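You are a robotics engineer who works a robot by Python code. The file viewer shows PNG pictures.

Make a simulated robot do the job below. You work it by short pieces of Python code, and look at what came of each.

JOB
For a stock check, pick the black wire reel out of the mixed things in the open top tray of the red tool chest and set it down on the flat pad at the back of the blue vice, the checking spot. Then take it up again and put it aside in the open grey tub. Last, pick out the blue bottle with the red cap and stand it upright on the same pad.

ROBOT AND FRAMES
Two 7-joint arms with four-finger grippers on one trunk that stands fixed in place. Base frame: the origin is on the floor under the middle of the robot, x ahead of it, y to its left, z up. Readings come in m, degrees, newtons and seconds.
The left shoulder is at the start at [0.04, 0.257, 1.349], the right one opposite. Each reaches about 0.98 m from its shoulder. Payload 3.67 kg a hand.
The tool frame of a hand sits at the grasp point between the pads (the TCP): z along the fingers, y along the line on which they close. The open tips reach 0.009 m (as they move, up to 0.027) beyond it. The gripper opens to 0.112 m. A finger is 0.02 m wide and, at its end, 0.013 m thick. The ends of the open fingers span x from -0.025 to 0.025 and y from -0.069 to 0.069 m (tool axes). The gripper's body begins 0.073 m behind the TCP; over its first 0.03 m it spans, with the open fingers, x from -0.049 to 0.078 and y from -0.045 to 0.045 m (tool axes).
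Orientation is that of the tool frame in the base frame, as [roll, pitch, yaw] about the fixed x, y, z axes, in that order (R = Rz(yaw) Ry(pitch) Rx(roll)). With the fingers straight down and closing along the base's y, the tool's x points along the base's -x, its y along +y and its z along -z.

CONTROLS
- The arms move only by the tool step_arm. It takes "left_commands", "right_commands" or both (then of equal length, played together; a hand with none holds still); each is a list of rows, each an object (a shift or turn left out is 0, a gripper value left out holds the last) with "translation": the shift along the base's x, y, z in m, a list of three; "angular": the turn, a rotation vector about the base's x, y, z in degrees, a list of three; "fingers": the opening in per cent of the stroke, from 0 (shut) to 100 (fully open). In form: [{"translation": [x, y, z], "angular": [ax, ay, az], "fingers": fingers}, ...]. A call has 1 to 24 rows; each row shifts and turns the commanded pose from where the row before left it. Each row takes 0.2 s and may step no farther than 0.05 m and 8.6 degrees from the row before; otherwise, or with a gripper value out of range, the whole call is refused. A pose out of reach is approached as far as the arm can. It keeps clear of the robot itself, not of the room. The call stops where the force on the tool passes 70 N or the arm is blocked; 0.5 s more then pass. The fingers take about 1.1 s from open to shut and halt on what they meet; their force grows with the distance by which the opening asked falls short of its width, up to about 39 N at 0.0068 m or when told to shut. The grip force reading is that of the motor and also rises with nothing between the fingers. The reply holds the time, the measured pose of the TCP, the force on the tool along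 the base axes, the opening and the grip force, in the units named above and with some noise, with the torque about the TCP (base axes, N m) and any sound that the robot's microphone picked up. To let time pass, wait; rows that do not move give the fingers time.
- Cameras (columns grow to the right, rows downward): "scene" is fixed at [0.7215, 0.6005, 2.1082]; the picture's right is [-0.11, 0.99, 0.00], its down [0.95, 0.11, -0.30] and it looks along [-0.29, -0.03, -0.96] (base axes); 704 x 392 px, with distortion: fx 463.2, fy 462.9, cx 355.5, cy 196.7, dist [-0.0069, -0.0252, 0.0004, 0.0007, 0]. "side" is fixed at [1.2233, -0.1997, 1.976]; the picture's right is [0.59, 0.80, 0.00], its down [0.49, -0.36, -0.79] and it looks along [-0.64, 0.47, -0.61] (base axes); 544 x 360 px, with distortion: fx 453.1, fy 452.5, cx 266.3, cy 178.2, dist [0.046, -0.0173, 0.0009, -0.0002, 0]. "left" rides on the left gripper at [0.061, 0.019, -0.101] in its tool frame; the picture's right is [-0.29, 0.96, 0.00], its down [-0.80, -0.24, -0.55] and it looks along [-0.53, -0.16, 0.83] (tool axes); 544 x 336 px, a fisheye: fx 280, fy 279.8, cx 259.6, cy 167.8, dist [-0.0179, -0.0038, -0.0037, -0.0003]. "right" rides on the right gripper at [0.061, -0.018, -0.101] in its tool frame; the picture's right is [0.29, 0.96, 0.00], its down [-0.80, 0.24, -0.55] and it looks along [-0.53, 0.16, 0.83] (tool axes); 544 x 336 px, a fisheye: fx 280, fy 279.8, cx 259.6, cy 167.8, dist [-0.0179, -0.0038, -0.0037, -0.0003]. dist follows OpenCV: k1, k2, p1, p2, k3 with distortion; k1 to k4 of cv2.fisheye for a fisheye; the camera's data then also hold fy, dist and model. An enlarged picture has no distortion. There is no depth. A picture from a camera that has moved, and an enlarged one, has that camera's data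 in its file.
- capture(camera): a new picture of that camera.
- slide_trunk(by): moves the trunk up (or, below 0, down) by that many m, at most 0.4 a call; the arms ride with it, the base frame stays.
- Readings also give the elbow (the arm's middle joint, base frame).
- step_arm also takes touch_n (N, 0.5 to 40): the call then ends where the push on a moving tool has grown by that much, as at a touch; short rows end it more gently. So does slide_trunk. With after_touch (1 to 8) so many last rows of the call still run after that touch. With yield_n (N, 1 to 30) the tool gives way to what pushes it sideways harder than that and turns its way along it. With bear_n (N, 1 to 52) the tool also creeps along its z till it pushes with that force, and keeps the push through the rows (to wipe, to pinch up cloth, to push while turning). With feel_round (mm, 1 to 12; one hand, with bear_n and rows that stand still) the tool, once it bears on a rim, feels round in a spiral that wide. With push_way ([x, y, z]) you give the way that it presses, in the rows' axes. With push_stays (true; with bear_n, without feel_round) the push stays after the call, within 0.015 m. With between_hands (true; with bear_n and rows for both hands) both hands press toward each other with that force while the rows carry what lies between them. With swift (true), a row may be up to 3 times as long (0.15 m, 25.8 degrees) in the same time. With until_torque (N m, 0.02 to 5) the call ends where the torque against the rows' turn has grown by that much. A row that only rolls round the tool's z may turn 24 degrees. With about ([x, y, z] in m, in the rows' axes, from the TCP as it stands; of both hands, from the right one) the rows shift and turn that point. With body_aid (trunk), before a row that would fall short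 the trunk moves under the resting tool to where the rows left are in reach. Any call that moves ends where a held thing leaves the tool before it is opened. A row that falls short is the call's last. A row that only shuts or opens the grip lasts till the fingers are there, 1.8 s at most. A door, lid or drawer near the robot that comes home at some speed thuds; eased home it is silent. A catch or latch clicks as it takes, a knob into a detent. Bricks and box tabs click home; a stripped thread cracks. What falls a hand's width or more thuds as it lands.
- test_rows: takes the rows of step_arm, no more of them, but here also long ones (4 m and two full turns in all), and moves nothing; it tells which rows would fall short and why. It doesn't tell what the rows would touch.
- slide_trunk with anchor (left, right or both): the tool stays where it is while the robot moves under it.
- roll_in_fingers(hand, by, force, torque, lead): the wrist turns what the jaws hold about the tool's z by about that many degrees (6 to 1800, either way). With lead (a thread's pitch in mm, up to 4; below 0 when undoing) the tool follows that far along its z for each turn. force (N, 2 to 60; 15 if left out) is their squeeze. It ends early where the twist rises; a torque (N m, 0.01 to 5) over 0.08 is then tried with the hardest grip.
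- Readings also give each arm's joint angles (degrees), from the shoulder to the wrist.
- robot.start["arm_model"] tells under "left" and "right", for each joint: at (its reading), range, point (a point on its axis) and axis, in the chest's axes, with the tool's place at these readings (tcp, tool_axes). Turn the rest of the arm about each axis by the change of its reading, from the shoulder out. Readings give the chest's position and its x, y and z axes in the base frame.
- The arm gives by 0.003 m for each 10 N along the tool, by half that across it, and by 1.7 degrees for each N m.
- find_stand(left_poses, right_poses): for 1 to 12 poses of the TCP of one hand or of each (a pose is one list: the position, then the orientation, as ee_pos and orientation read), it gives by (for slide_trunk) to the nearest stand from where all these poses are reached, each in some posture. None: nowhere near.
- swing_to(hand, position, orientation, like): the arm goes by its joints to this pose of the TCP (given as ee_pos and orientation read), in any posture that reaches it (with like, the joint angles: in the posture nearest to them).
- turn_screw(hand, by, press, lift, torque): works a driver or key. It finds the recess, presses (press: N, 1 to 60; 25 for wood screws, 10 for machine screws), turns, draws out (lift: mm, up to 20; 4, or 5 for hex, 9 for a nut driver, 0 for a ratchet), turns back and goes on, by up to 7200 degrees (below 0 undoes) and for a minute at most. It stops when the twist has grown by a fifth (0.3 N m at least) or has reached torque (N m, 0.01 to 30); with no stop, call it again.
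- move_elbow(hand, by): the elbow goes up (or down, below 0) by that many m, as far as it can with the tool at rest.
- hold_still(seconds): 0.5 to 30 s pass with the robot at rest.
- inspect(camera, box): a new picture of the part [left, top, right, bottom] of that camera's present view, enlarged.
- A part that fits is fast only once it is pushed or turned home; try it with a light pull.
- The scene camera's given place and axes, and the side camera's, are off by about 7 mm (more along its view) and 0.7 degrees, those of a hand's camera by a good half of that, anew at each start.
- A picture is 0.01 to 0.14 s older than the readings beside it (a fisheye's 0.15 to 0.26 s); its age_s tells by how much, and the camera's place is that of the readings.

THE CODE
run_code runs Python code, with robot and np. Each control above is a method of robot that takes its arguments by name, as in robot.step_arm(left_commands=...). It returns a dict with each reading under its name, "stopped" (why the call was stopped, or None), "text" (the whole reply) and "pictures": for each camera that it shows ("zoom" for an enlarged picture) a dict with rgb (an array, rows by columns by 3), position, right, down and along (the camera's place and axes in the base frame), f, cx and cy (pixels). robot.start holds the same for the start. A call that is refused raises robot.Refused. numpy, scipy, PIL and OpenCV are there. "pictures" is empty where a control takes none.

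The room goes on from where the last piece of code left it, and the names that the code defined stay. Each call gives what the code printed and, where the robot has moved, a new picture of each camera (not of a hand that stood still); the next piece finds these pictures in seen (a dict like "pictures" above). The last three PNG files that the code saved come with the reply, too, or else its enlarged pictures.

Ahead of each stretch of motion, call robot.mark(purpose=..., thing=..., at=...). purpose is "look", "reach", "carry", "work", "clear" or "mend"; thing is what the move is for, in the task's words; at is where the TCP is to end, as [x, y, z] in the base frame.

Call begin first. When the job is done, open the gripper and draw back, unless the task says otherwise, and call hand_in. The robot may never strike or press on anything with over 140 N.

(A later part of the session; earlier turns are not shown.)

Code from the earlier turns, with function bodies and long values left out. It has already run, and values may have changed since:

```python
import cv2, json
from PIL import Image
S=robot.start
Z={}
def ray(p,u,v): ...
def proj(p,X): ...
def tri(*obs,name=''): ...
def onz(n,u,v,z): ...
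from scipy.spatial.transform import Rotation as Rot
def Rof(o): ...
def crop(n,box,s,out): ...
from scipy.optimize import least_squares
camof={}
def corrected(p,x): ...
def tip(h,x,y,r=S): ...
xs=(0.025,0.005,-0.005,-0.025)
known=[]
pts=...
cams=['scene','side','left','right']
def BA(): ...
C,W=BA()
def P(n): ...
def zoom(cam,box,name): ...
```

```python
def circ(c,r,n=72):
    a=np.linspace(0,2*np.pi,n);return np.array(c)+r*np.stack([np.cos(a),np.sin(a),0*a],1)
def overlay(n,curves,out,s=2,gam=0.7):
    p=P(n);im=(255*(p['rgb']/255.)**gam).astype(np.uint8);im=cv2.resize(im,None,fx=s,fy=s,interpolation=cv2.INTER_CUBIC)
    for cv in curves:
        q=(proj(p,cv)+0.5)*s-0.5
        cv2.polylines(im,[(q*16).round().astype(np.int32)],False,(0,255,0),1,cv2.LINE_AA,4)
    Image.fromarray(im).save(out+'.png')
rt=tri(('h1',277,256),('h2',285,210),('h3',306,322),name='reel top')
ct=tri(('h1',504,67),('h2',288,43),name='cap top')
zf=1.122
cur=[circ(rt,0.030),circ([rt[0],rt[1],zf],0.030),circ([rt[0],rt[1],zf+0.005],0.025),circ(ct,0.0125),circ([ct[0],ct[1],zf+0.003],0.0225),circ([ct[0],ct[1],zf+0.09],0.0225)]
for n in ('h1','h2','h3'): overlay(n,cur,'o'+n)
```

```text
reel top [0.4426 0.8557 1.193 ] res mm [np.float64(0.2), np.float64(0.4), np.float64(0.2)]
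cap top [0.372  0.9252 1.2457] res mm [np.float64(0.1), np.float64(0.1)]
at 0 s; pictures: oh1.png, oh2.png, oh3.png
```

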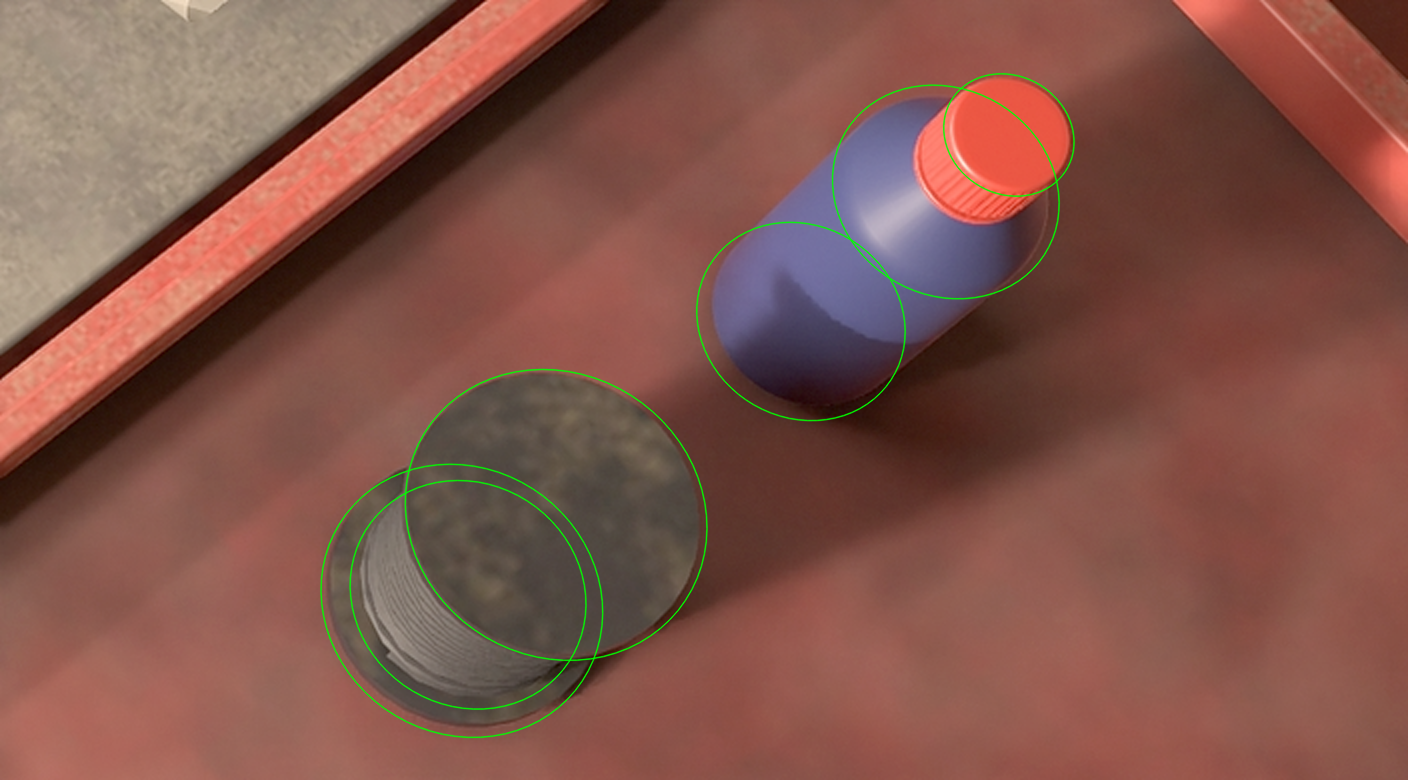

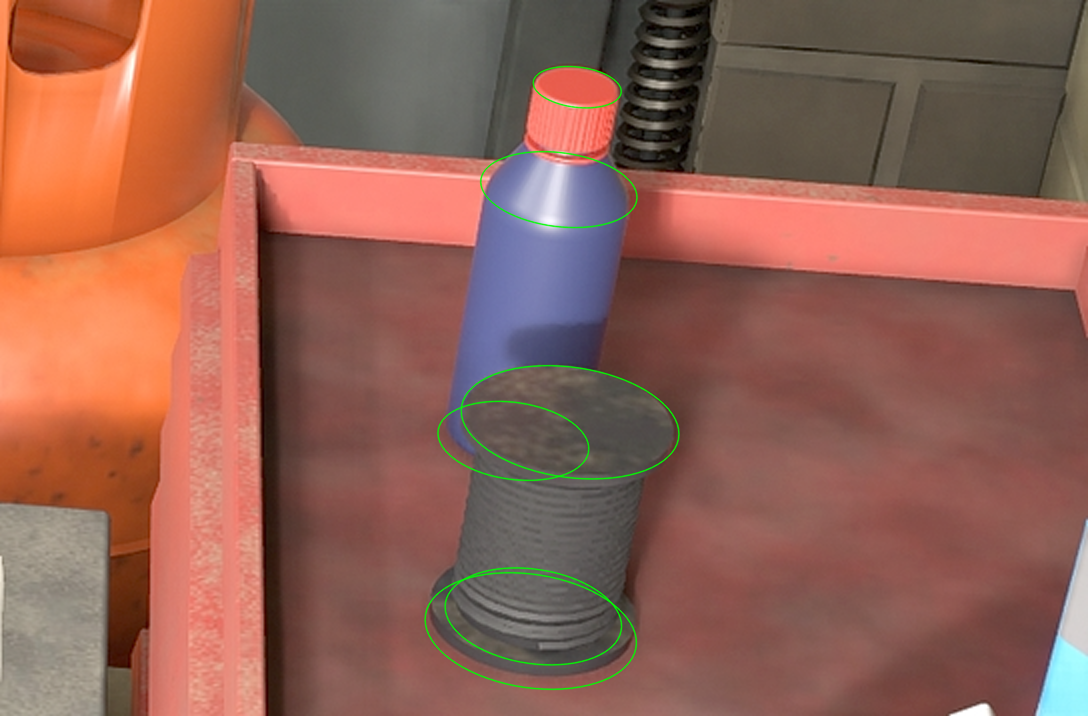

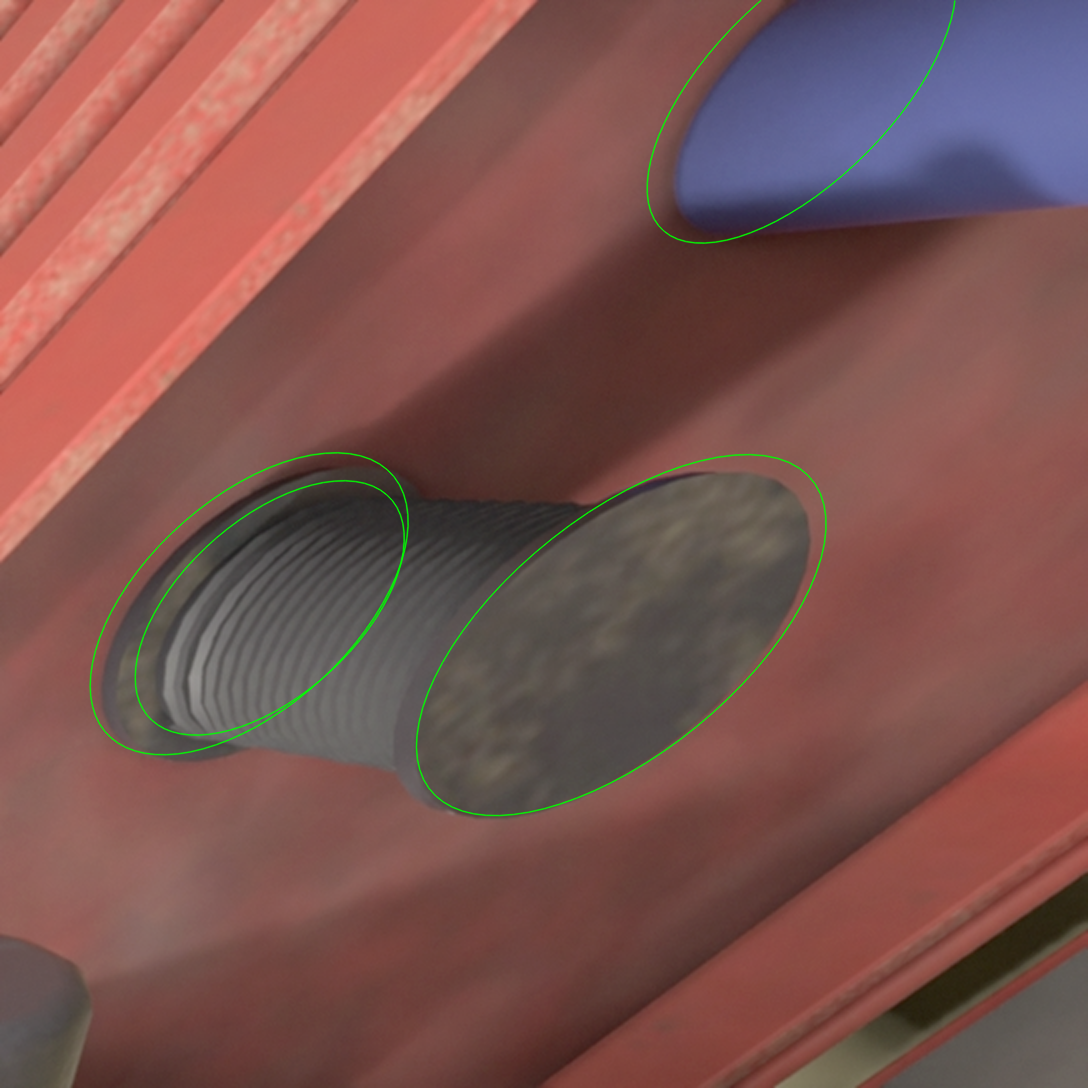

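```python
from scipy.spatial.transform import Slerp
from scipy.special import comb
last=S
def Rz(a): return Rot.from_euler('z',a,degrees=True).as_matrix()
R0=Rof([180,0,180])
def eul(R): return Rot.from_matrix(R).as_euler('xyz',degrees=True)
def rounded(pts,rad):
    pts=[np.array(p,float) for p in pts];out=[pts[0]]
    for i in range(1,len(pts)-1):
        a,b,c=pts[i-1:i+2];la=np.linalg.norm(b-a);lc=np.linalg.norm(c-b)
        ra=min(rad,la*(0.9 if i==1 else .5));rc=min(rad,lc*(0.9 if i==len(pts)-2 else .5))
        p0=b+(a-b)/la*ra;p2=b+(c-b)/lc*rc
        out+=[(1-t)**2*p0+2*t*(1-t)*b+t*t*p2 for t in np.linspace(0,1,20)]
    out.append(pts[-1]);return np.array(out)
def plan(way,R1=None,f0=None,f1=None,step=0.042,rad=0.08,rot=(0,1),start=None,n=None):
    p0,Ra=start if start else (np.array(last['left_ee_pos']),Rof(last['left_orientation']))
    if R1 is None: R1=Ra
    pl=rounded([p0]+list(way),rad);s=np.r_[0,np.cumsum(np.linalg.norm(np.diff(pl,axis=0),axis=1))]
    rv=Rot.from_matrix(R1@Ra.T).as_rotvec(degrees=True)
    for N in range(n or 2,60):
        w=np.minimum(1,np.minimum(np.arange(1,N+1),np.arange(N,0,-1))/3.);u=np.r_[0,np.cumsum(w)/w.sum()]
        Q=np.stack([np.interp(u*s[-1],s,pl[:,k]) for k in range(3)],1)
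        a=np.clip((u-rot[0])/(rot[1]-rot[0]),0,1)
        if np.linalg.norm(np.diff(Q,axis=0),axis=1).max()<=step and np.diff(a).max()*np.linalg.norm(rv)<=8.2: break
    rows=[]
    for i in range(N):
        r={'translation':(Q[i+1]-Q[i]).tolist(),'angular':(rv*(a[i+1]-a[i])).tolist()}
        if f1 is not None: r['fingers']=float(f1)
        rows.append(r)
    return rows,Q
def show(r):
    for k in ('stopped','time_s','left_ee_pos','left_orientation','left_contact_force','left_ft_torque','left_finger_gap','left_finger_force','left_joint angles','left_elbow','chest position'): print(k,r.get(k))
    for l in r['text'].splitlines():
        if not l.startswith(('left_','right_','time_s','chest','trunk')): print('>',l)
def go(rows,**k):
    global last
    last=robot.step_arm(left_commands=rows,**k);show(last);return last
tubc=np.mean([W['tub%d'%i] for i in (1,2,3,4)],0);d=W['tub4']-W['tub1']+W['tub3']-W['tub2'];print('tub',tubc,np.degrees(np.arctan2(d[1],d[0])))
for a,b in (((233,108),(437,279)),((391,119),(273,267))): print('rim span',np.linalg.norm(onz('c1',*a,1.012)-onz('c1',*b,1.012)),(onz('c1',*a,1.012)+onz('c1',*b,1.012))/2)
sc=corrected(S['pictures']['scene'],C['scene']);sd=corrected(S['pictures']['side'],C['side'])
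tri((sc,588,50),(sd,338,80),name='gas top')
tri(('b1',145,98),('b2',49,150),name='vice jaw top corner')
Rg=Rz(-33)@R0
rows,Q=plan([[rt[0],rt[1],1.34],[rt[0],rt[1],1.25]],Rg,f1=80,rot=(0,0.8));print(len(rows));print(Q)
print(robot.test_rows(left_commands=rows+[{'translation':[0,0,-0.065]},{'translation':[0,0,0.08]},{'translation':[0.258,-0.54,0]},{'translation':[0,0,-0.19]},{'translation':[0,0,0.05]},{'translation':[-0.164,0.248,0]},{'translation':[0,0,-0.165]}])['text'])
```

```text
tub [0.537  0.5634 1.0125] 57.16683710813962
rim span 0.14018993588010403 [0.5378 0.5629 1.012 ]
rim span 0.09929497816922236 [0.5377 0.5622 1.012 ]
gas top [-0.031   1.0954  1.1362] res mm [np.float64(2.5), np.float64(2.5)]
vice jaw top corner [0.6203 0.1269 1.0982] res mm [np.float64(0.5), np.float64(0.5)]
14
[[0.359  0.4639 1.4089]
 [0.3617 0.4765 1.4067]
 [0.3671 0.5018 1.4022]
 [0.3752 0.5397 1.3956]
 [0.3833 0.5776 1.3889]
 [0.3914 0.6155 1.3822]
 [0.3995 0.6535 1.3756]
 [0.4076 0.6914 1.3689]
 [0.4157 0.7293 1.3622]
 [0.4238 0.7672 1.3556]
 [0.4317 0.8045 1.3462]
 [0.4384 0.8358 1.324 ]
 [0.442  0.8526 1.2891]
 [0.4426 0.8556 1.2631]
 [0.4426 0.8557 1.25  ]]
left hand would fall short: row 18 (row 18: joint 1, 2 at its end (1 is at the shoulder); short by 0.035 m and 0.0 degrees; another posture of the arm reaches the last pose; with body_aid the robot looks for a place from which the rows are in reach)
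at 0 s; pictures: scene, side
```

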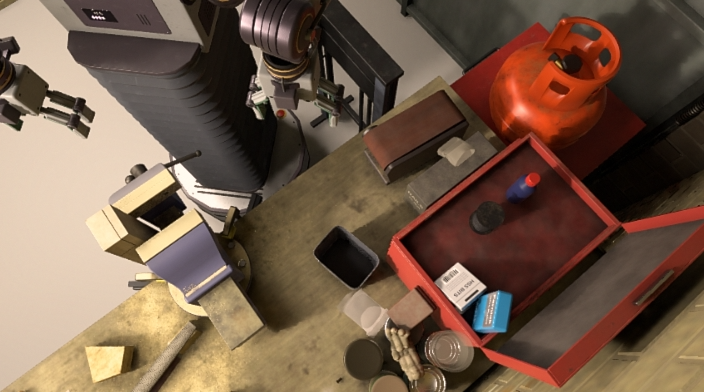

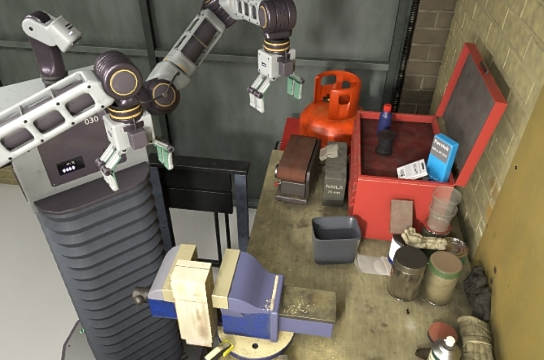

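```python
AM=S['arm_model']['left'];q0=np.array(AM['at']);lim=np.array(AM['range'])
def fk(q,r=S,dz=0):
    R=np.eye(3);t=np.zeros(3);js=[]
    for i in range(7):
        a=np.array(AM['axis'][i]);a=a/np.linalg.norm(a);p=np.array(AM['point'][i]);js.append(R@p+t)
        Ri=Rot.from_rotvec(a*np.radians(q[i]-q0[i])).as_matrix();t=t+R@(p-Ri@p);R=R@Ri
    Cx=np.array(r['chest axes']).T;c=np.array(r['chest position'])+[0,0,dz]
    return Cx@(R@np.array(AM['tcp'])+t)+c,Cx@R@np.array(AM['tool_axes']).T,np.array(js)@Cx.T+c
print(fk(q0)[0],fk(q0)[2])
def ik(p,R,qi,w=0.0003,dz=0,ez=None):
    def f(q):
        a,b,j=fk(q,dz=dz);return np.r_[(a-p)*10,Rot.from_matrix(b@R.T).as_rotvec()*3,(q-qi)*w,([] if ez is None else [(j[3][2]-ez)])]
    s=least_squares(f,np.clip(qi,lim[:,0]+1.1,lim[:,1]-1.1),bounds=(lim[:,0]+1,lim[:,1]-1));a,b,j=fk(s.x,dz=dz)
    return s.x,np.linalg.norm(a-p),j[3]
padc=np.array([0.7008,0.315,1.0153])
rng=np.random.default_rng(0)
for nm,p in (('pre',[rt[0],rt[1],1.30]),('pad',[*padc[:2],1.076]),('tub',[*tubc[:2],0.964])):
    print(nm)
    for k in range(14):
        q,e,el=ik(np.array(p),Rg,rng.uniform(lim[:,0],lim[:,1]))
        if e<0.002: print(' ',q.round(0),el.round(3))
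```

```text
[0.3542 0.4607 1.4111] [[ 0.0393  0.1809  1.3484]
 [ 0.0393  0.2563  1.3484]
 [ 0.01    0.3413  1.4034]
 [-0.029   0.5415  1.5449]
 [ 0.0956  0.5323  1.587 ]
 [ 0.3536  0.4604  1.6326]
 [ 0.3537  0.4604  1.5776]]
pre
  [ 130.   42.  128.   30. -160.  -90.  -94.] [0.239 0.512 1.488]
  [ 110.   38.   82.   30. -102. -101. -103.] [0.279 0.499 1.439]
  [-44. 116.  31.  30. -68.  98. 104.] [0.175 0.566 1.451]
  [  93.   66.  -40.   29. -138.  114.  100.] [0.201 0.568 1.381]
  [ -49.  137.  -50.   30. -163.  -90.  -93.] [0.236 0.514 1.489]
  [ -50.  138.  -52.   30. -160.  -90.  -94.] [0.239 0.512 1.488]
  [ -49.  137.  -50.   30. -163.  -90.  -93.] [0.236 0.513 1.489]
  [  93.   66.  -40.   29.   42. -114.  -80.] [0.201 0.568 1.381]
  [  93.   66.  -40.   30.   42. -114.  -80.] [0.201 0.569 1.381]
  [-43. 116.  30.  30. 113. -98. -76.] [0.174 0.566 1.452]
  [121.  39. 106.  30.  48.  94.  80.] [0.263 0.501 1.47 ]
  [-51. 112.  53.  30. -83. 102. 105.] [0.173 0.572 1.434]
pad
  [109. -22. 133.  66.  58.  67. 116.] [0.364 0.147 1.435]
  [  60.   31.  -42.   66.   53. -105.  -14.] [0.323 0.419 1.214]
  [  52.   16.  -15.   66.   24. -114.  -26.] [0.325 0.347 1.162]
  [ 114.   27. -146.   66.  -48.   64.  164.] [0.343 0.401 1.456]
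  [ 63. -22.  47.  66. 127. 105. 118.] [0.347 0.147 1.213]
  [114. -16. 146.  66.  43.  62. 121.] [0.363 0.178 1.465]
  [114. -16. 146.  66.  43.  62. 121.] [0.363 0.178 1.465]
  [109. -22. 133.  66.  58.  67. 116.] [0.364 0.147 1.435]
  [  52.   16.  -15.   66. -156.  114.  154.] [0.325 0.347 1.162]
tub
  [  18.   50.   -5.   83. -130.   99.  145.] [0.141 0.523 1.141]
  [-55. 128.   7.  83. -51.  45. 145.] [0.238 0.529 1.451]
  [  77.  -14.   96.   83.  -78.  -79. -104.] [0.379 0.204 1.266]
  [109.   3. 139.  83.  56.  48.  83.] [0.377 0.299 1.441]
  [114.  10. 146.  83.  42.  42.  90.] [0.364 0.333 1.464]
  [ 73.  75. -91.  83.  88. -72. -25.] [0.157 0.587 1.311]
  [ 71.  75. -89.  83.  87. -72. -25.] [0.156 0.587 1.309]
  [114.  10. 146.  83.  42.  42.  90.] [0.364 0.333 1.464]
  [ 89. -11. 111.  83.  88.  68.  75.] [0.39  0.22  1.331]
at 0 s; pictures: none, as the robot has not moved
```

```python
for zz in (1.30,1.34):
  for qi in ([93,66,-40,29,42,-114,-80],[105,60,-70,30,70,-108,-80],[120,58,-100,30,90,-104,-80]):
    q1,e,el=ik(np.array([rt[0],rt[1],zz]),Rg,np.array(qi,float));print('goal',zz,q1.round(0),round(e,4),el)
    for t in np.linspace(0,1,9):
        p,R,j=fk(q0+(q1-q0)*t);print('   ',round(t,2),p.round(3),'z',R[:,2].round(2),'elbow',j[3].round(2))
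print('present posture, trunk lowered')
for dz in (0,-.05,-.1,-.15,-.2):
    print(dz,[ (lambda a:(a[0].round(0).tolist(),round(a[1],3)))(ik(np.array(p),Rg,np.array([-55,135,0,60,120,-70,-30.]),dz=dz)) for p in ([*padc[:2],1.076],[*tubc[:2],0.964])])
```

```text
goal 1.3 [  93.   66.  -40.   30.   42. -114.  -80.] 0.0 [0.2007 0.5686 1.3809]
    0.0 [0.354 0.461 1.411] z [ 0.  0. -1.] elbow [-0.03  0.54  1.54]
    0.12 [0.374 0.553 1.444] z [ 0.18  0.01 -0.98] elbow [-0.03  0.57  1.5 ]
    0.25 [0.381 0.645 1.455] z [ 0.29  0.03 -0.96] elbow [-0.02  0.59  1.46]
    0.38 [0.382 0.726 1.443] z [ 0.35  0.04 -0.94] elbow [0.   0.6  1.42]
    0.5 [0.386 0.791 1.413] z [ 0.35  0.05 -0.94] elbow [0.03 0.61 1.39]
    0.62 [0.396 0.835 1.374] z [ 0.31  0.04 -0.95] elbow [0.07 0.61 1.37]
    0.75 [0.411 0.858 1.337] z [ 0.23  0.02 -0.97] elbow [0.12 0.6  1.36]
    0.88 [0.428 0.864 1.31 ] z [ 0.13  0.01 -0.99] elbow [0.16 0.59 1.36]
    1.0 [0.443 0.856 1.3  ] z [-0. -0. -1.] elbow [0.2  0.57 1.38]
goal 1.3 [ 105.   69.  -73.   30.   64. -110.  -76.] 0.0 [0.1855 0.5736 1.3988]
    0.0 [0.354 0.461 1.411] z [ 0.  0. -1.] elbow [-0.03  0.54  1.54]
    0.12 [0.369 0.554 1.429] z [ 0.15 -0.05 -0.99] elbow [-0.04  0.57  1.5 ]
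    0.25 [0.375 0.642 1.421] z [ 0.25 -0.08 -0.97] elbow [-0.03  0.59  1.45]
    0.38 [0.381 0.716 1.391] z [ 0.29 -0.1  -0.95] elbow [-0.01  0.6   1.41]
    0.5 [0.393 0.771 1.352] z [ 0.29 -0.11 -0.95] elbow [0.02 0.61 1.38]
    0.62 [0.409 0.808 1.313] z [ 0.25 -0.12 -0.96] elbow [0.06 0.61 1.36]
    0.75 [0.427 0.83  1.287] z [ 0.18 -0.1  -0.98] elbow [0.11 0.6  1.36]
    0.88 [0.44  0.845 1.282] z [ 0.1  -0.06 -0.99] elbow [0.15 0.59 1.37]
    1.0 [0.443 0.856 1.3  ] z [-0. -0. -1.] elbow [0.19 0.57 1.4 ]
goal 1.3 [ 120.   69. -105.   30.   83. -106.  -75.] 0.0 [0.1769 0.5738 1.4182]
    0.0 [0.354 0.461 1.411] z [ 0.  0. -1.] elbow [-0.03  0.54  1.54]
    0.12 [0.364 0.555 1.414] z [ 0.13 -0.11 -0.99] elbow [-0.04  0.57  1.49]
    0.25 [0.371 0.639 1.387] z [ 0.21 -0.19 -0.96] elbow [-0.03  0.59  1.44]
    0.38 [0.382 0.702 1.342] z [ 0.24 -0.24 -0.94] elbow [-0.01  0.6   1.4 ]
    0.5 [0.401 0.746 1.292] z [ 0.24 -0.27 -0.93] elbow [0.02 0.61 1.37]
    0.62 [0.424 0.775 1.253] z [ 0.19 -0.27 -0.94] elbow [0.07 0.61 1.36]
    0.75 [0.443 0.798 1.237] z [ 0.13 -0.22 -0.97] elbow [0.11 0.6  1.36]
    0.88 [0.452 0.824 1.251] z [ 0.06 -0.13 -0.99] elbow [0.15 0.59 1.38]
    1.0 [0.443 0.856 1.3  ] z [-0. -0. -1.] elbow [0.18 0.57 1.42]
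goal 1.34 [ 109.   59.  -47.   15.   33. -113.  -85.] 0.0001 [0.2227 0.5457 1.4335]
    0.0 [0.354 0.461 1.411] z [ 0.  0. -1.] elbow [-0.03  0.54  1.54]
    0.12 [0.375 0.567 1.453] z [ 0.22  0.01 -0.98] elbow [-0.03  0.57  1.49]
    0.25 [0.379 0.672 1.466] z [ 0.36  0.03 -0.93] elbow [-0.02  0.59  1.44]
    0.38 [0.379 0.762 1.448] z [ 0.42  0.04 -0.91] elbow [0.01 0.6  1.4 ]
    0.5 [0.385 0.827 1.411] z [ 0.41  0.04 -0.91] elbow [0.05 0.61 1.38]
    0.62 [0.401 0.865 1.37 ] z [ 0.36  0.02 -0.93] elbow [0.1  0.6  1.37]
    0.75 [0.421 0.878 1.338] z [ 0.27  0.   -0.96] elbow [0.14 0.59 1.37]
    0.88 [0.437 0.872 1.327] z [ 0.14 -0.01 -0.99] elbow [0.19 0.57 1.4 ]
    1.0 [0.443 0.856 1.34 ] z [ 0.  0. -1.] elbow [0.22 0.55 1.43]
goal 1.34 [ 115.   61.  -77.   15.   59. -110.  -83.] 0.0001 [0.2175 0.5472 1.4391]
    0.0 [0.354 0.461 1.411] z [ 0.  0. -1.] elbow [-0.03  0.54  1.54]
    0.12 [0.371 0.565 1.434] z [ 0.18 -0.06 -0.98] elbow [-0.04  0.57  1.49]
    0.25 [0.378 0.663 1.423] z [ 0.29 -0.1  -0.95] elbow [-0.02  0.59  1.44]
    0.38 [0.388 0.74  1.387] z [ 0.33 -0.13 -0.93] elbow [0.01 0.6  1.4 ]
    0.5 [0.405 0.793 1.342] z [ 0.32 -0.15 -0.93] elbow [0.05 0.61 1.37]
    0.62 [0.427 0.824 1.305] z [ 0.27 -0.15 -0.95] elbow [0.1  0.6  1.36]
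    0.75 [0.446 0.84  1.288] z [ 0.19 -0.13 -0.97] elbow [0.14 0.59 1.37]
    0.88 [0.454 0.849 1.299] z [ 0.1  -0.08 -0.99] elbow [0.19 0.57 1.4 ]
    1.0 [0.443 0.856 1.34 ] z [ 0.  0. -1.] elbow [0.22 0.55 1.44]
goal 1.34 [ 122.   60. -106.   15.   82. -107.  -82.] 0.0 [0.2146 0.5469 1.4455]
    0.0 [0.354 0.461 1.411] z [ 0.  0. -1.] elbow [-0.03  0.54  1.54]
    0.12 [0.368 0.563 1.415] z [ 0.14 -0.13 -0.98] elbow [-0.04  0.57  1.49]
    0.25 [0.378 0.652 1.384] z [ 0.23 -0.22 -0.95] elbow [-0.02  0.59  1.43]
    0.38 [0.393 0.717 1.331] z [ 0.26 -0.29 -0.92] elbow [0.01 0.61 1.39]
    0.5 [0.417 0.758 1.277] z [ 0.24 -0.32 -0.92] elbow [0.05 0.61 1.36]
    0.62 [0.442 0.783 1.24 ] z [ 0.19 -0.31 -0.93] elbow [0.1  0.6  1.36]
    0.75 [0.461 0.804 1.234] z [ 0.12 -0.26 -0.96] elbow [0.15 0.59 1.37]
    0.88 [0.465 0.828 1.267] z [ 0.05 -0.15 -0.99] elbow [0.19 0.57 1.4 ]
    1.0 [0.443 0.856 1.34 ] z [ 0.  0. -1.] elbow [0.21 0.55 1.45]
present posture, trunk lowered
0 [([-65.0, 146.0, 40.0, 73.0, 123.0, -63.0, -11.0], np.float64(0.017)), ([-55.0, 125.0, 11.0, 83.0, 124.0, -48.0, -32.0], np.float64(0.0))]
-0.05 [([-65.0, 146.0, 46.0, 69.0, 121.0, -71.0, -11.0], np.float64(0.006)), ([-47.0, 124.0, 8.0, 86.0, 123.0, -53.0, -32.0], np.float64(0.0))]
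-0.1 [([-64.0, 146.0, 51.0, 66.0, 120.0, -78.0, -12.0], np.float64(0.0)), ([-39.0, 124.0, 6.0, 88.0, 123.0, -58.0, -32.0], np.float64(0.0))]
-0.15 [([-62.0, 146.0, 54.0, 64.0, 119.0, -84.0, -12.0], np.float64(0.0)), ([-32.0, 125.0, 4.0, 88.0, 124.0, -63.0, -32.0], np.float64(0.0))]
-0.2 [([-62.0, 146.0, 60.0, 61.0, 117.0, -90.0, -12.0], np.float64(0.0)), ([-26.0, 126.0, 4.0, 88.0, 125.0, -68.0, -32.0], np.float64(0.0))]
at 0 s; pictures: none, as the robot has not moved
```

```python
pre=np.array([rt[0],rt[1],1.30])
q1,e,el=ik(pre,Rg,np.array([100,67,-58,30,54,-112,-78.]));print(q1,e,el)
print('lowest z on the way',min(fk(q0+(q1-q0)*t)[0][2] for t in np.linspace(0,1,30)))
robot.mark(purpose='reach',thing='black wire reel',at=[float(rt[0]),float(rt[1]),1.186])
last=robot.swing_to(hand='left',position=pre.tolist(),orientation=eul(Rg).tolist(),like=q1.tolist());show(last)
```

```text
[  99.0696   67.9871  -57.7601   29.5427   54.6695 -111.8389  -77.5007] 9.292102844074354e-07 [0.1915 0.572  1.3902]
lowest z on the way 1.2944716010248831
stopped None
time_s 5.8
left_ee_pos [0.4419, 0.8549, 1.2995]
left_orientation [179.9, 0.0, 147.0]
left_contact_force [-0.1, 0.2, 0.0]
left_ft_torque [0.0, 0.01, 0.01]
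left_finger_gap 0.112
left_finger_force 0.1
left_joint angles [97.5, 71.0, -58.0, 35.2, 57.7, -113.1, -75.1]
left_elbow [0.1768, 0.5805, 1.388]
chest position [0.0055, 0.0044, 1.3484]
at 6 s; pictures: scene, left, side
```

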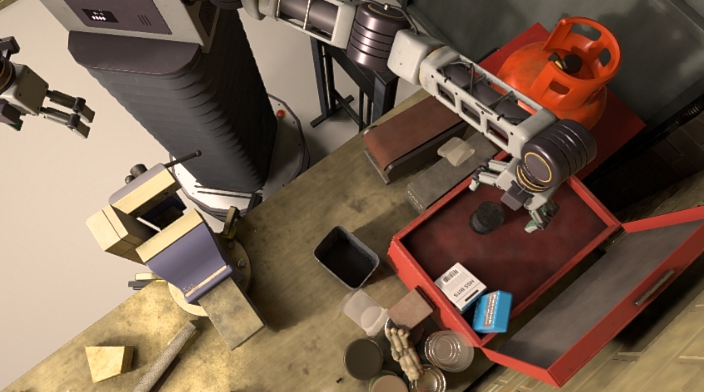

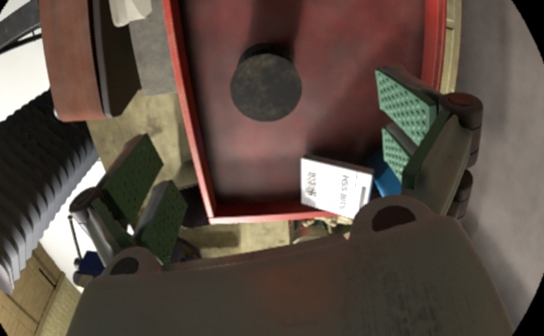

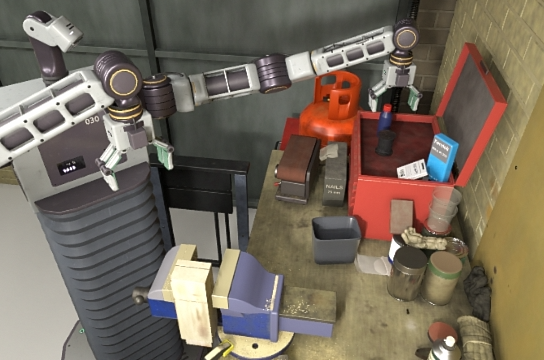

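```python
zoom('left',[211,30,321,140],'i1')
zoom('side',[360,60,430,160],'i2')
cur=[circ(rt,0.029),circ([rt[0],rt[1],1.125],0.029)]
overlay('i1',cur,'i1',s=1)
overlay('i2',cur+[np.array([tip('left',x,y,last) for x in xs]) for y in (-.056,.056)],'i2',s=2)
p=np.array(last['left_ee_pos'])
def chain(p,ws):
    rows=[]
    for w in ws: rows.append({'translation':(np.array(w)-p).tolist()});p=np.array(w)
    return rows
print(robot.test_rows(left_commands=chain(p,[[*rt[:2],1.186],[*rt[:2],1.27],[0.55,0.6,1.27],[*padc[:2],1.16],[*padc[:2],1.07],[*padc[:2],1.14],[*tubc[:2],1.13],[*tubc[:2],0.955],[*tubc[:2],1.1]]))['text'])
```

```text
every row is in reach
at 6 s; pictures: scene, side, i1.png, i2.png
```

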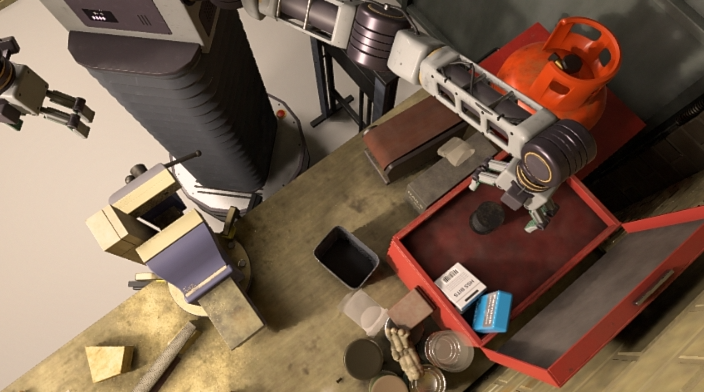

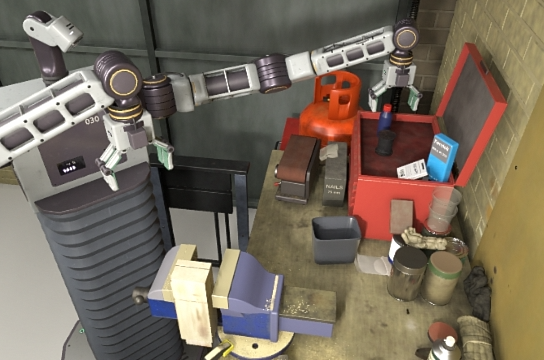

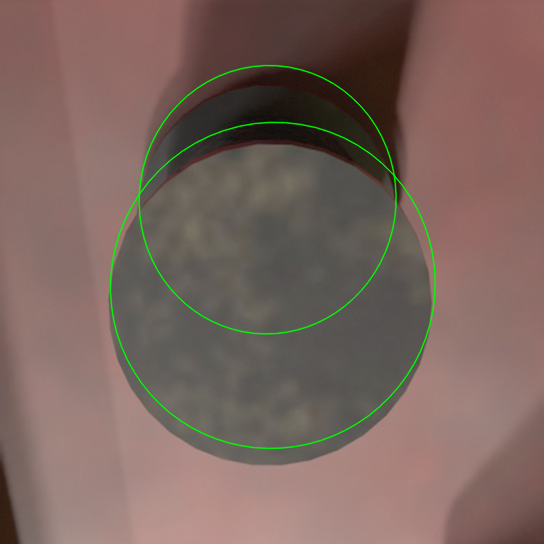

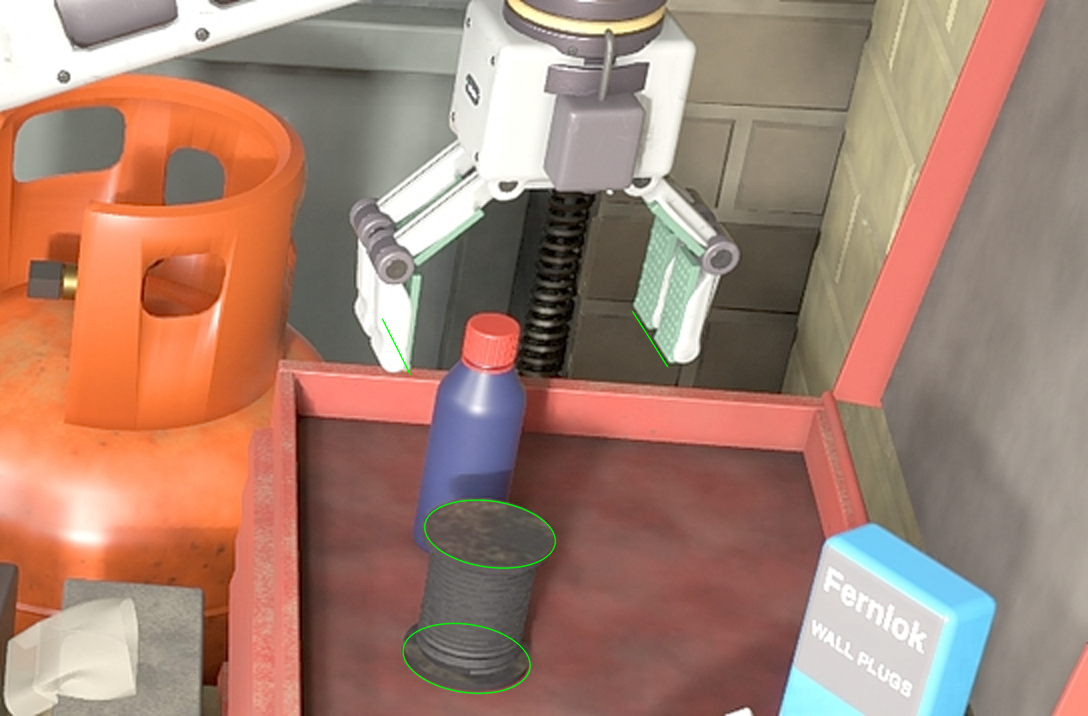

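```python
pts['reeltop']=[('h1',277,256),('h2',285,210),('h3',306,322),('i1',270.5,305.5)]
pts['captop']=[('h1',504,67),('h2',288,43)]
known+=[('i2',tip('left',-.025,.056,last),(335,180.3)),('i2',tip('left',.025,.056,last),(318,154)),('i2',tip('left',-.025,-.056,last),(206,183.3))]
C,W=BA()
rt=W['reeltop'];ct=W['captop']
overlay('i1',[circ(rt,0.029),circ([rt[0],rt[1],rt[2]-0.066],0.029)],'i1',s=1)
```

```text
g1 [-0.7 -1.8]; g1 [ 0.7 -0.7]; g1 [0.5 1.8]; g1 [ 0.4 -2.2]; g2 [-0.6  0.4]; g2 [0.2 2. ]; g2 [0.6 2.2]; g2 [-0.1 -0.4]; g3 [0.6 0.1]; g3 [-0.5 -0.1]; g3 [-0.9  0.7]; g3 [ 0.2 -1.1]; d2 [-0.1 -0.8]; d2 [-1.5 -1. ]; d2 [ 0.4 -1.5]; d2 [-0.3 -1.4]; d2 [ 2.2 -1.5]; d3 [0.3 1.9]; d3 [-0.9  0.7]; d3 [ 0.7 -0.2]; d3 [-0.7  0.3]; d3 [1.1 0.2]; d1 [ 2.2 -2.2]; d1 [0.2 0.4]; e1 [-0.  0.]; e1 [-0.3  1.7]; i2 [-0.6  1.3]; i2 [-1.1 -0.2]; i2 [-0.4  2.4]; 
 reeltop [0.4432 0.8543 1.1932] h1 [0.2 0.3]; h2 [ 0.3 -0.7]; h3 [-0.2  1.1]; i1 [-0.5 -0.5]; 
 captop [0.3722 0.9242 1.2447] h1 [-0.2 -0.4]; h2 [0.6 0.2]; 
 padA [0.7817 0.3316 1.0149] b1 [-0.1  0.9]; b2 [-0.7  0.9]; b3 [-1.  -0.1]; e2 [1.4 0.2]; 
 padB [0.7179 0.3956 1.016 ] b1 [-1.   0.2]; b2 [-0.1 -0.2]; b3 [ 0.6 -0.5]; 
 stripA [0.6773 0.2123 1.0409] b1 [ 0.7 -1. ]; b2 [-0.2  1. ]; b3 [-0.5 -0.2]; e2 [0.2 0.8]; 
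 stripB [0.5989 0.2895 1.0423] b1 [-0.8 -0.4]; b2 [ 0.3 -0.5]; b3 [ 0.8 -0.1]; e2 [-0.3 -0.2]; 
 tub1 [0.4635 0.5322 1.0153] c1 [ 1.5 -2.2]; c2 [-0.1 -1.7]; c3 [0.8 1.4]; e3 [-2.8 -0.8]; 
 tub2 [0.5396 0.4826 1.011 ] c1 [-1.3  3.3]; c2 [ 0.4 -0.5]; c3 [-1.7 -1.7]; e3 [ 2.3 -0. ]; 
 tub3 [0.6109 0.5931 1.0111] c1 [0.8 1.4]; c2 [ 1.1 -0.6]; c3 [-3.4 -1.9]; e3 [1.4 1.9]; 
 tub4 [0.5344 0.6416 1.0125] c1 [ 0.  -2.6]; c2 [0.4 1.1]; c3 [1.7 2.2]; e3 [-0.8 -1.8]; 
 bolt1 [0.5294 0.2567 0.9235] b1 [-0.4 -0.1]; b3 [ 0.3 -0.1]; 
 bolt2 [0.5727 0.2942 0.9238] b1 [-0.1 -0. ]; b3 [ 0.1 -0. ]; 
scene [  4.1773  -0.3187 -10.5024] [-0.0193 -0.0309 -0.6001]
side [ 0.5957  1.1733 -6.8936] [ 0.2785 -0.3856 -0.0392]
left [-2.1483  2.8305 -7.7202] [ 0.0212 -0.5476  0.0032]
right [ 0.9327 -0.1617  3.8218] [-0.2824  0.4676 -0.1905]
sd mm [[0.4 0.5 0.9]
 [1.5 1.7 2.2]
 [1.3 1.  1.7]
 [1.3 1.1 1.9]]
at 6 s; pictures: i1.png
```

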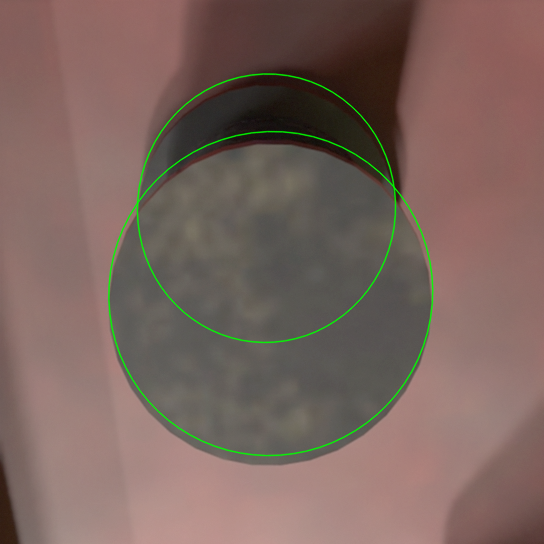

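```python
E=np.array([onz('i1',u,v,rt[2]) for u,v in ((272,145),(270,465),(109,302),(431,305))])
s=least_squares(lambda x:np.linalg.norm(E[:,:2]-x[:2],axis=1)-x[2],[*rt[:2],.029]);print(s.x,s.fun)
assert np.linalg.norm(s.x[:2]-rt[:2])<0.004
g=np.array([*s.x[:2],1.186])
robot.mark(purpose='reach',thing='black wire reel',at=g.tolist())
rows,Q=plan([g],Rg,f1=75,step=0.03)
go(rows+[{'fingers':0}]);
zgrasp=last['left_ee_pos'][2]
```

```text
[0.4446 0.8526 0.029 ] [-0. -0.  0.  0.]
stopped None
time_s 8.9
left_ee_pos [0.445, 0.852, 1.1875]
left_orientation [-179.7, -0.2, 147.0]
left_contact_force [-0.8, -0.1, 0.8]
left_ft_torque [0.0, 0.01, -0.01]
left_finger_gap 0.0555
left_finger_force 38.1
left_joint angles [75.7, 78.1, -56.0, 45.0, 73.6, -101.9, -68.7]
left_elbow [0.1376, 0.5945, 1.3416]
chest position [0.0054, 0.0044, 1.3484]
> left joints allow a turn about the tool's z of: [100.0, -240.0]
at 9 s; pictures: scene, left, side
```

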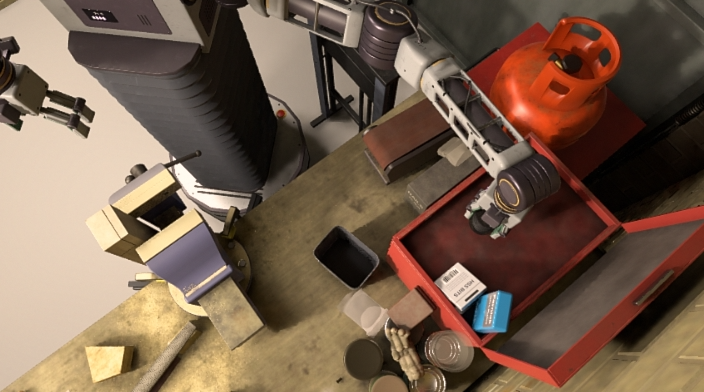

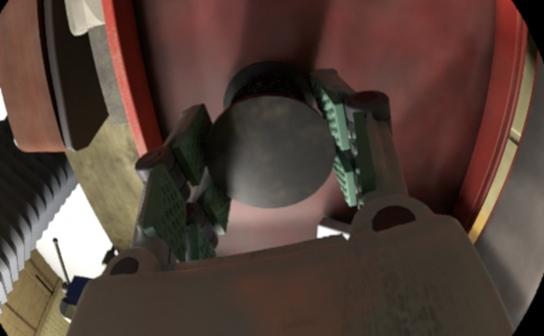

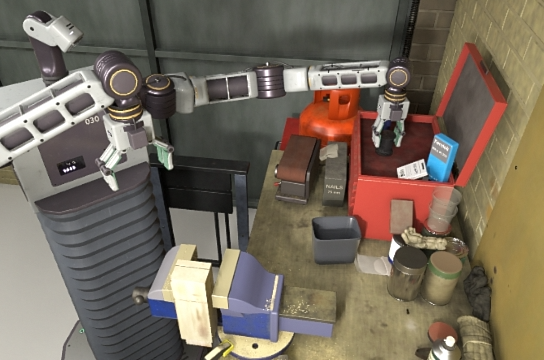

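```python
padc=np.array([0.7007,0.3141,1.0155])
robot.mark(purpose='carry',thing='black wire reel',at=[*padc[:2].tolist(),1.077])
p=np.array(last['left_ee_pos'])
rows,Q=plan([[*p[:2],1.28],[0.54,0.65,1.27],[*padc[:2],1.19],[*padc[:2],1.090]],Rg,rad=0.07,step=0.042)
print(len(rows));print(Q)
assert len(rows)<=24
t=robot.test_rows(left_commands=rows)['text'];print(t);assert 'every row' in t
go(rows)
zoom('side',[265,230,365,340],'j1');zoom('scene',[160,250,280,360],'j2');
```

```text
20
[[0.445  0.852  1.1875]
 [0.445  0.852  1.2014]
 [0.4457 0.8506 1.229 ]
 [0.4539 0.833  1.2646]
 [0.4705 0.7977 1.2769]
 [0.4882 0.7601 1.2755]
 [0.5059 0.7226 1.2736]
 [0.5236 0.685  1.2711]
 [0.5412 0.6476 1.2667]
 [0.5589 0.6106 1.2602]
 [0.5765 0.5738 1.2519]
 [0.594  0.5371 1.2431]
 [0.6115 0.5005 1.2344]
 [0.6291 0.4638 1.2257]
 [0.6466 0.4271 1.2169]
 [0.6642 0.3904 1.2082]
 [0.6814 0.3544 1.197 ]
 [0.695  0.326  1.1707]
 [0.7005 0.3146 1.1316]
 [0.7007 0.3141 1.1039]
 [0.7007 0.3141 1.09  ]]
every row is in reach
stopped None
time_s 13.9
left_ee_pos [0.6986, 0.3158, 1.0902]
left_orientation [179.7, 0.1, 147.0]
left_contact_force [0.2, 0.3, -1.8]
left_ft_torque [-0.02, 0.01, 0.04]
left_finger_gap 0.0555
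left_finger_force 37.8
left_joint angles [70.9, 39.3, -62.7, 69.7, 70.5, -98.1, -7.5]
left_elbow [0.3216, 0.4576, 1.2654]
chest position [0.0072, 0.0023, 1.3486]
> left joints allow a turn about the tool's z of: [160.0, -190.0]
at 14 s; pictures: scene, left, side, j1.png, j2.png
```

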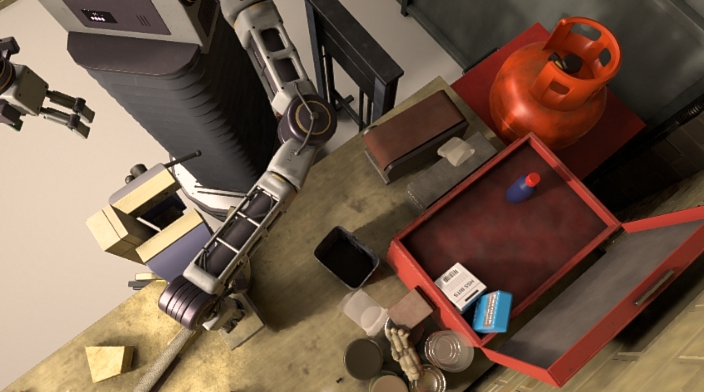

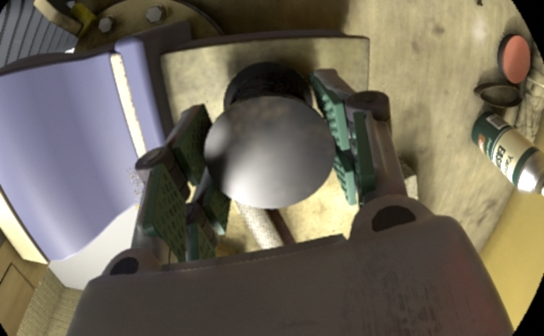

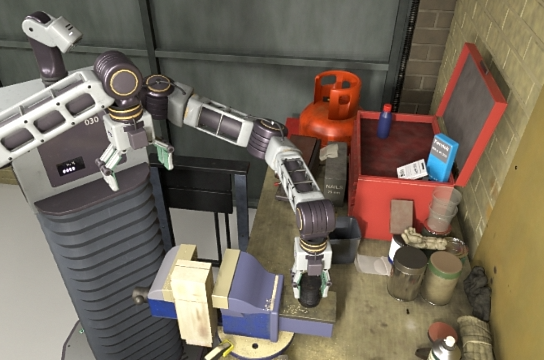

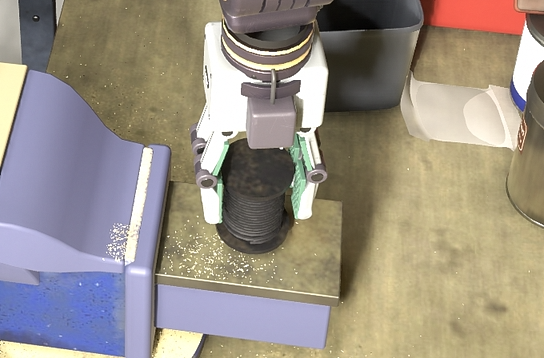

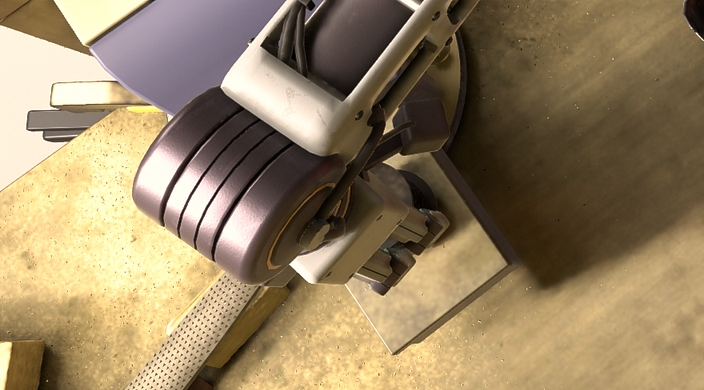

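```python
robot.mark(purpose='carry',thing='black wire reel',at=[*padc[:2].tolist(),1.077])
rows=[{'translation':[0.001,-0.0008,-0.004]}]*2+[{'translation':[0,0,-0.002]}]*7
go(rows,touch_n=2.5);
```

```text
stopped stopped in row 4 (left hand): the force on the tool changed by as much as was asked; the commanded pose now lies on the row's line, as far along as the tool got
time_s 15.2
left_ee_pos [0.7012, 0.3131, 1.0806]
left_orientation [179.8, 0.1, 147.0]
left_contact_force [-0.1, 0.1, -1.8]
left_ft_torque [-0.02, -0.01, 0.0]
left_finger_gap 0.0555
left_finger_force 38.2
left_joint angles [70.5, 38.4, -62.8, 68.4, 70.0, -97.4, -8.0]
left_elbow [0.3237, 0.452, 1.2619]
chest position [0.0074, 0.0022, 1.3486]
> left joints allow a turn about the tool's z of: [160.0, -200.0]
> stopped in row 4 (left hand): the force on the tool changed by as much as was asked; the commanded pose now lies on the row's line, as far along as the tool got
at 15 s; pictures: scene, left, side
```

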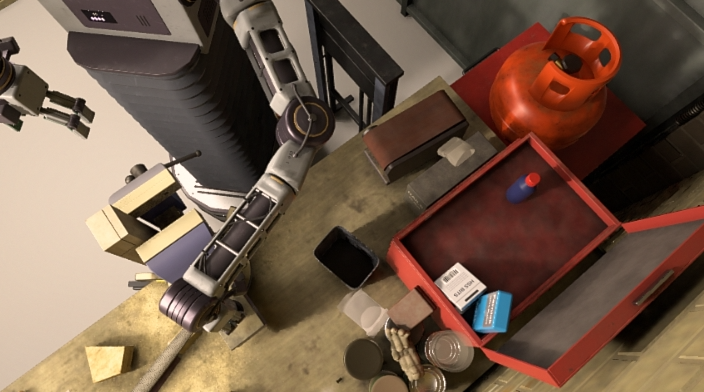

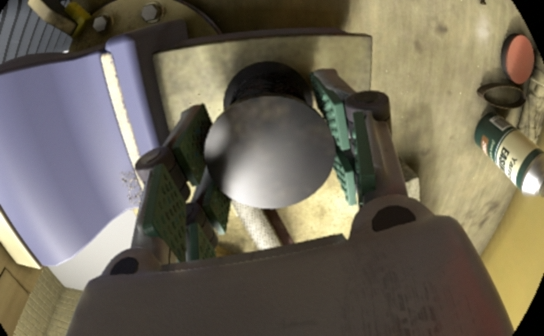

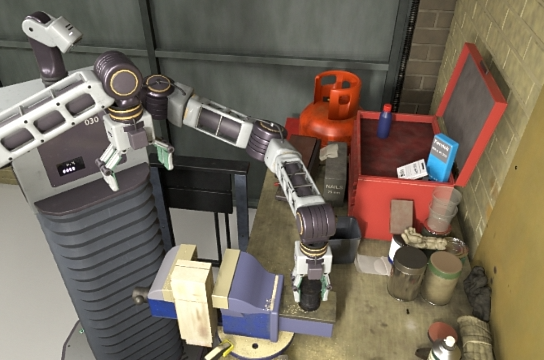

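```python
zoom('side',[285,275,340,325],'k1');zoom('right',[300,165,355,225],'k2');zoom('left',[150,10,400,220],'k3')
p=np.array(last['left_ee_pos'])
padpoly=np.array([W['padA'],W['padB'],[0.6200,0.2965,1.0155],[0.6831,0.2328,1.0155],W['padA']])
cur=[circ([*p[:2],1.0155],0.029),circ(p+[0,0,0.0057],0.029),padpoly]
overlay('k1',cur,'k1',2);overlay('k2',cur,'k2',2);overlay('k3',cur,'k3',2)
```

```text
at 15 s; pictures: k1.png, k2.png, k3.png
```

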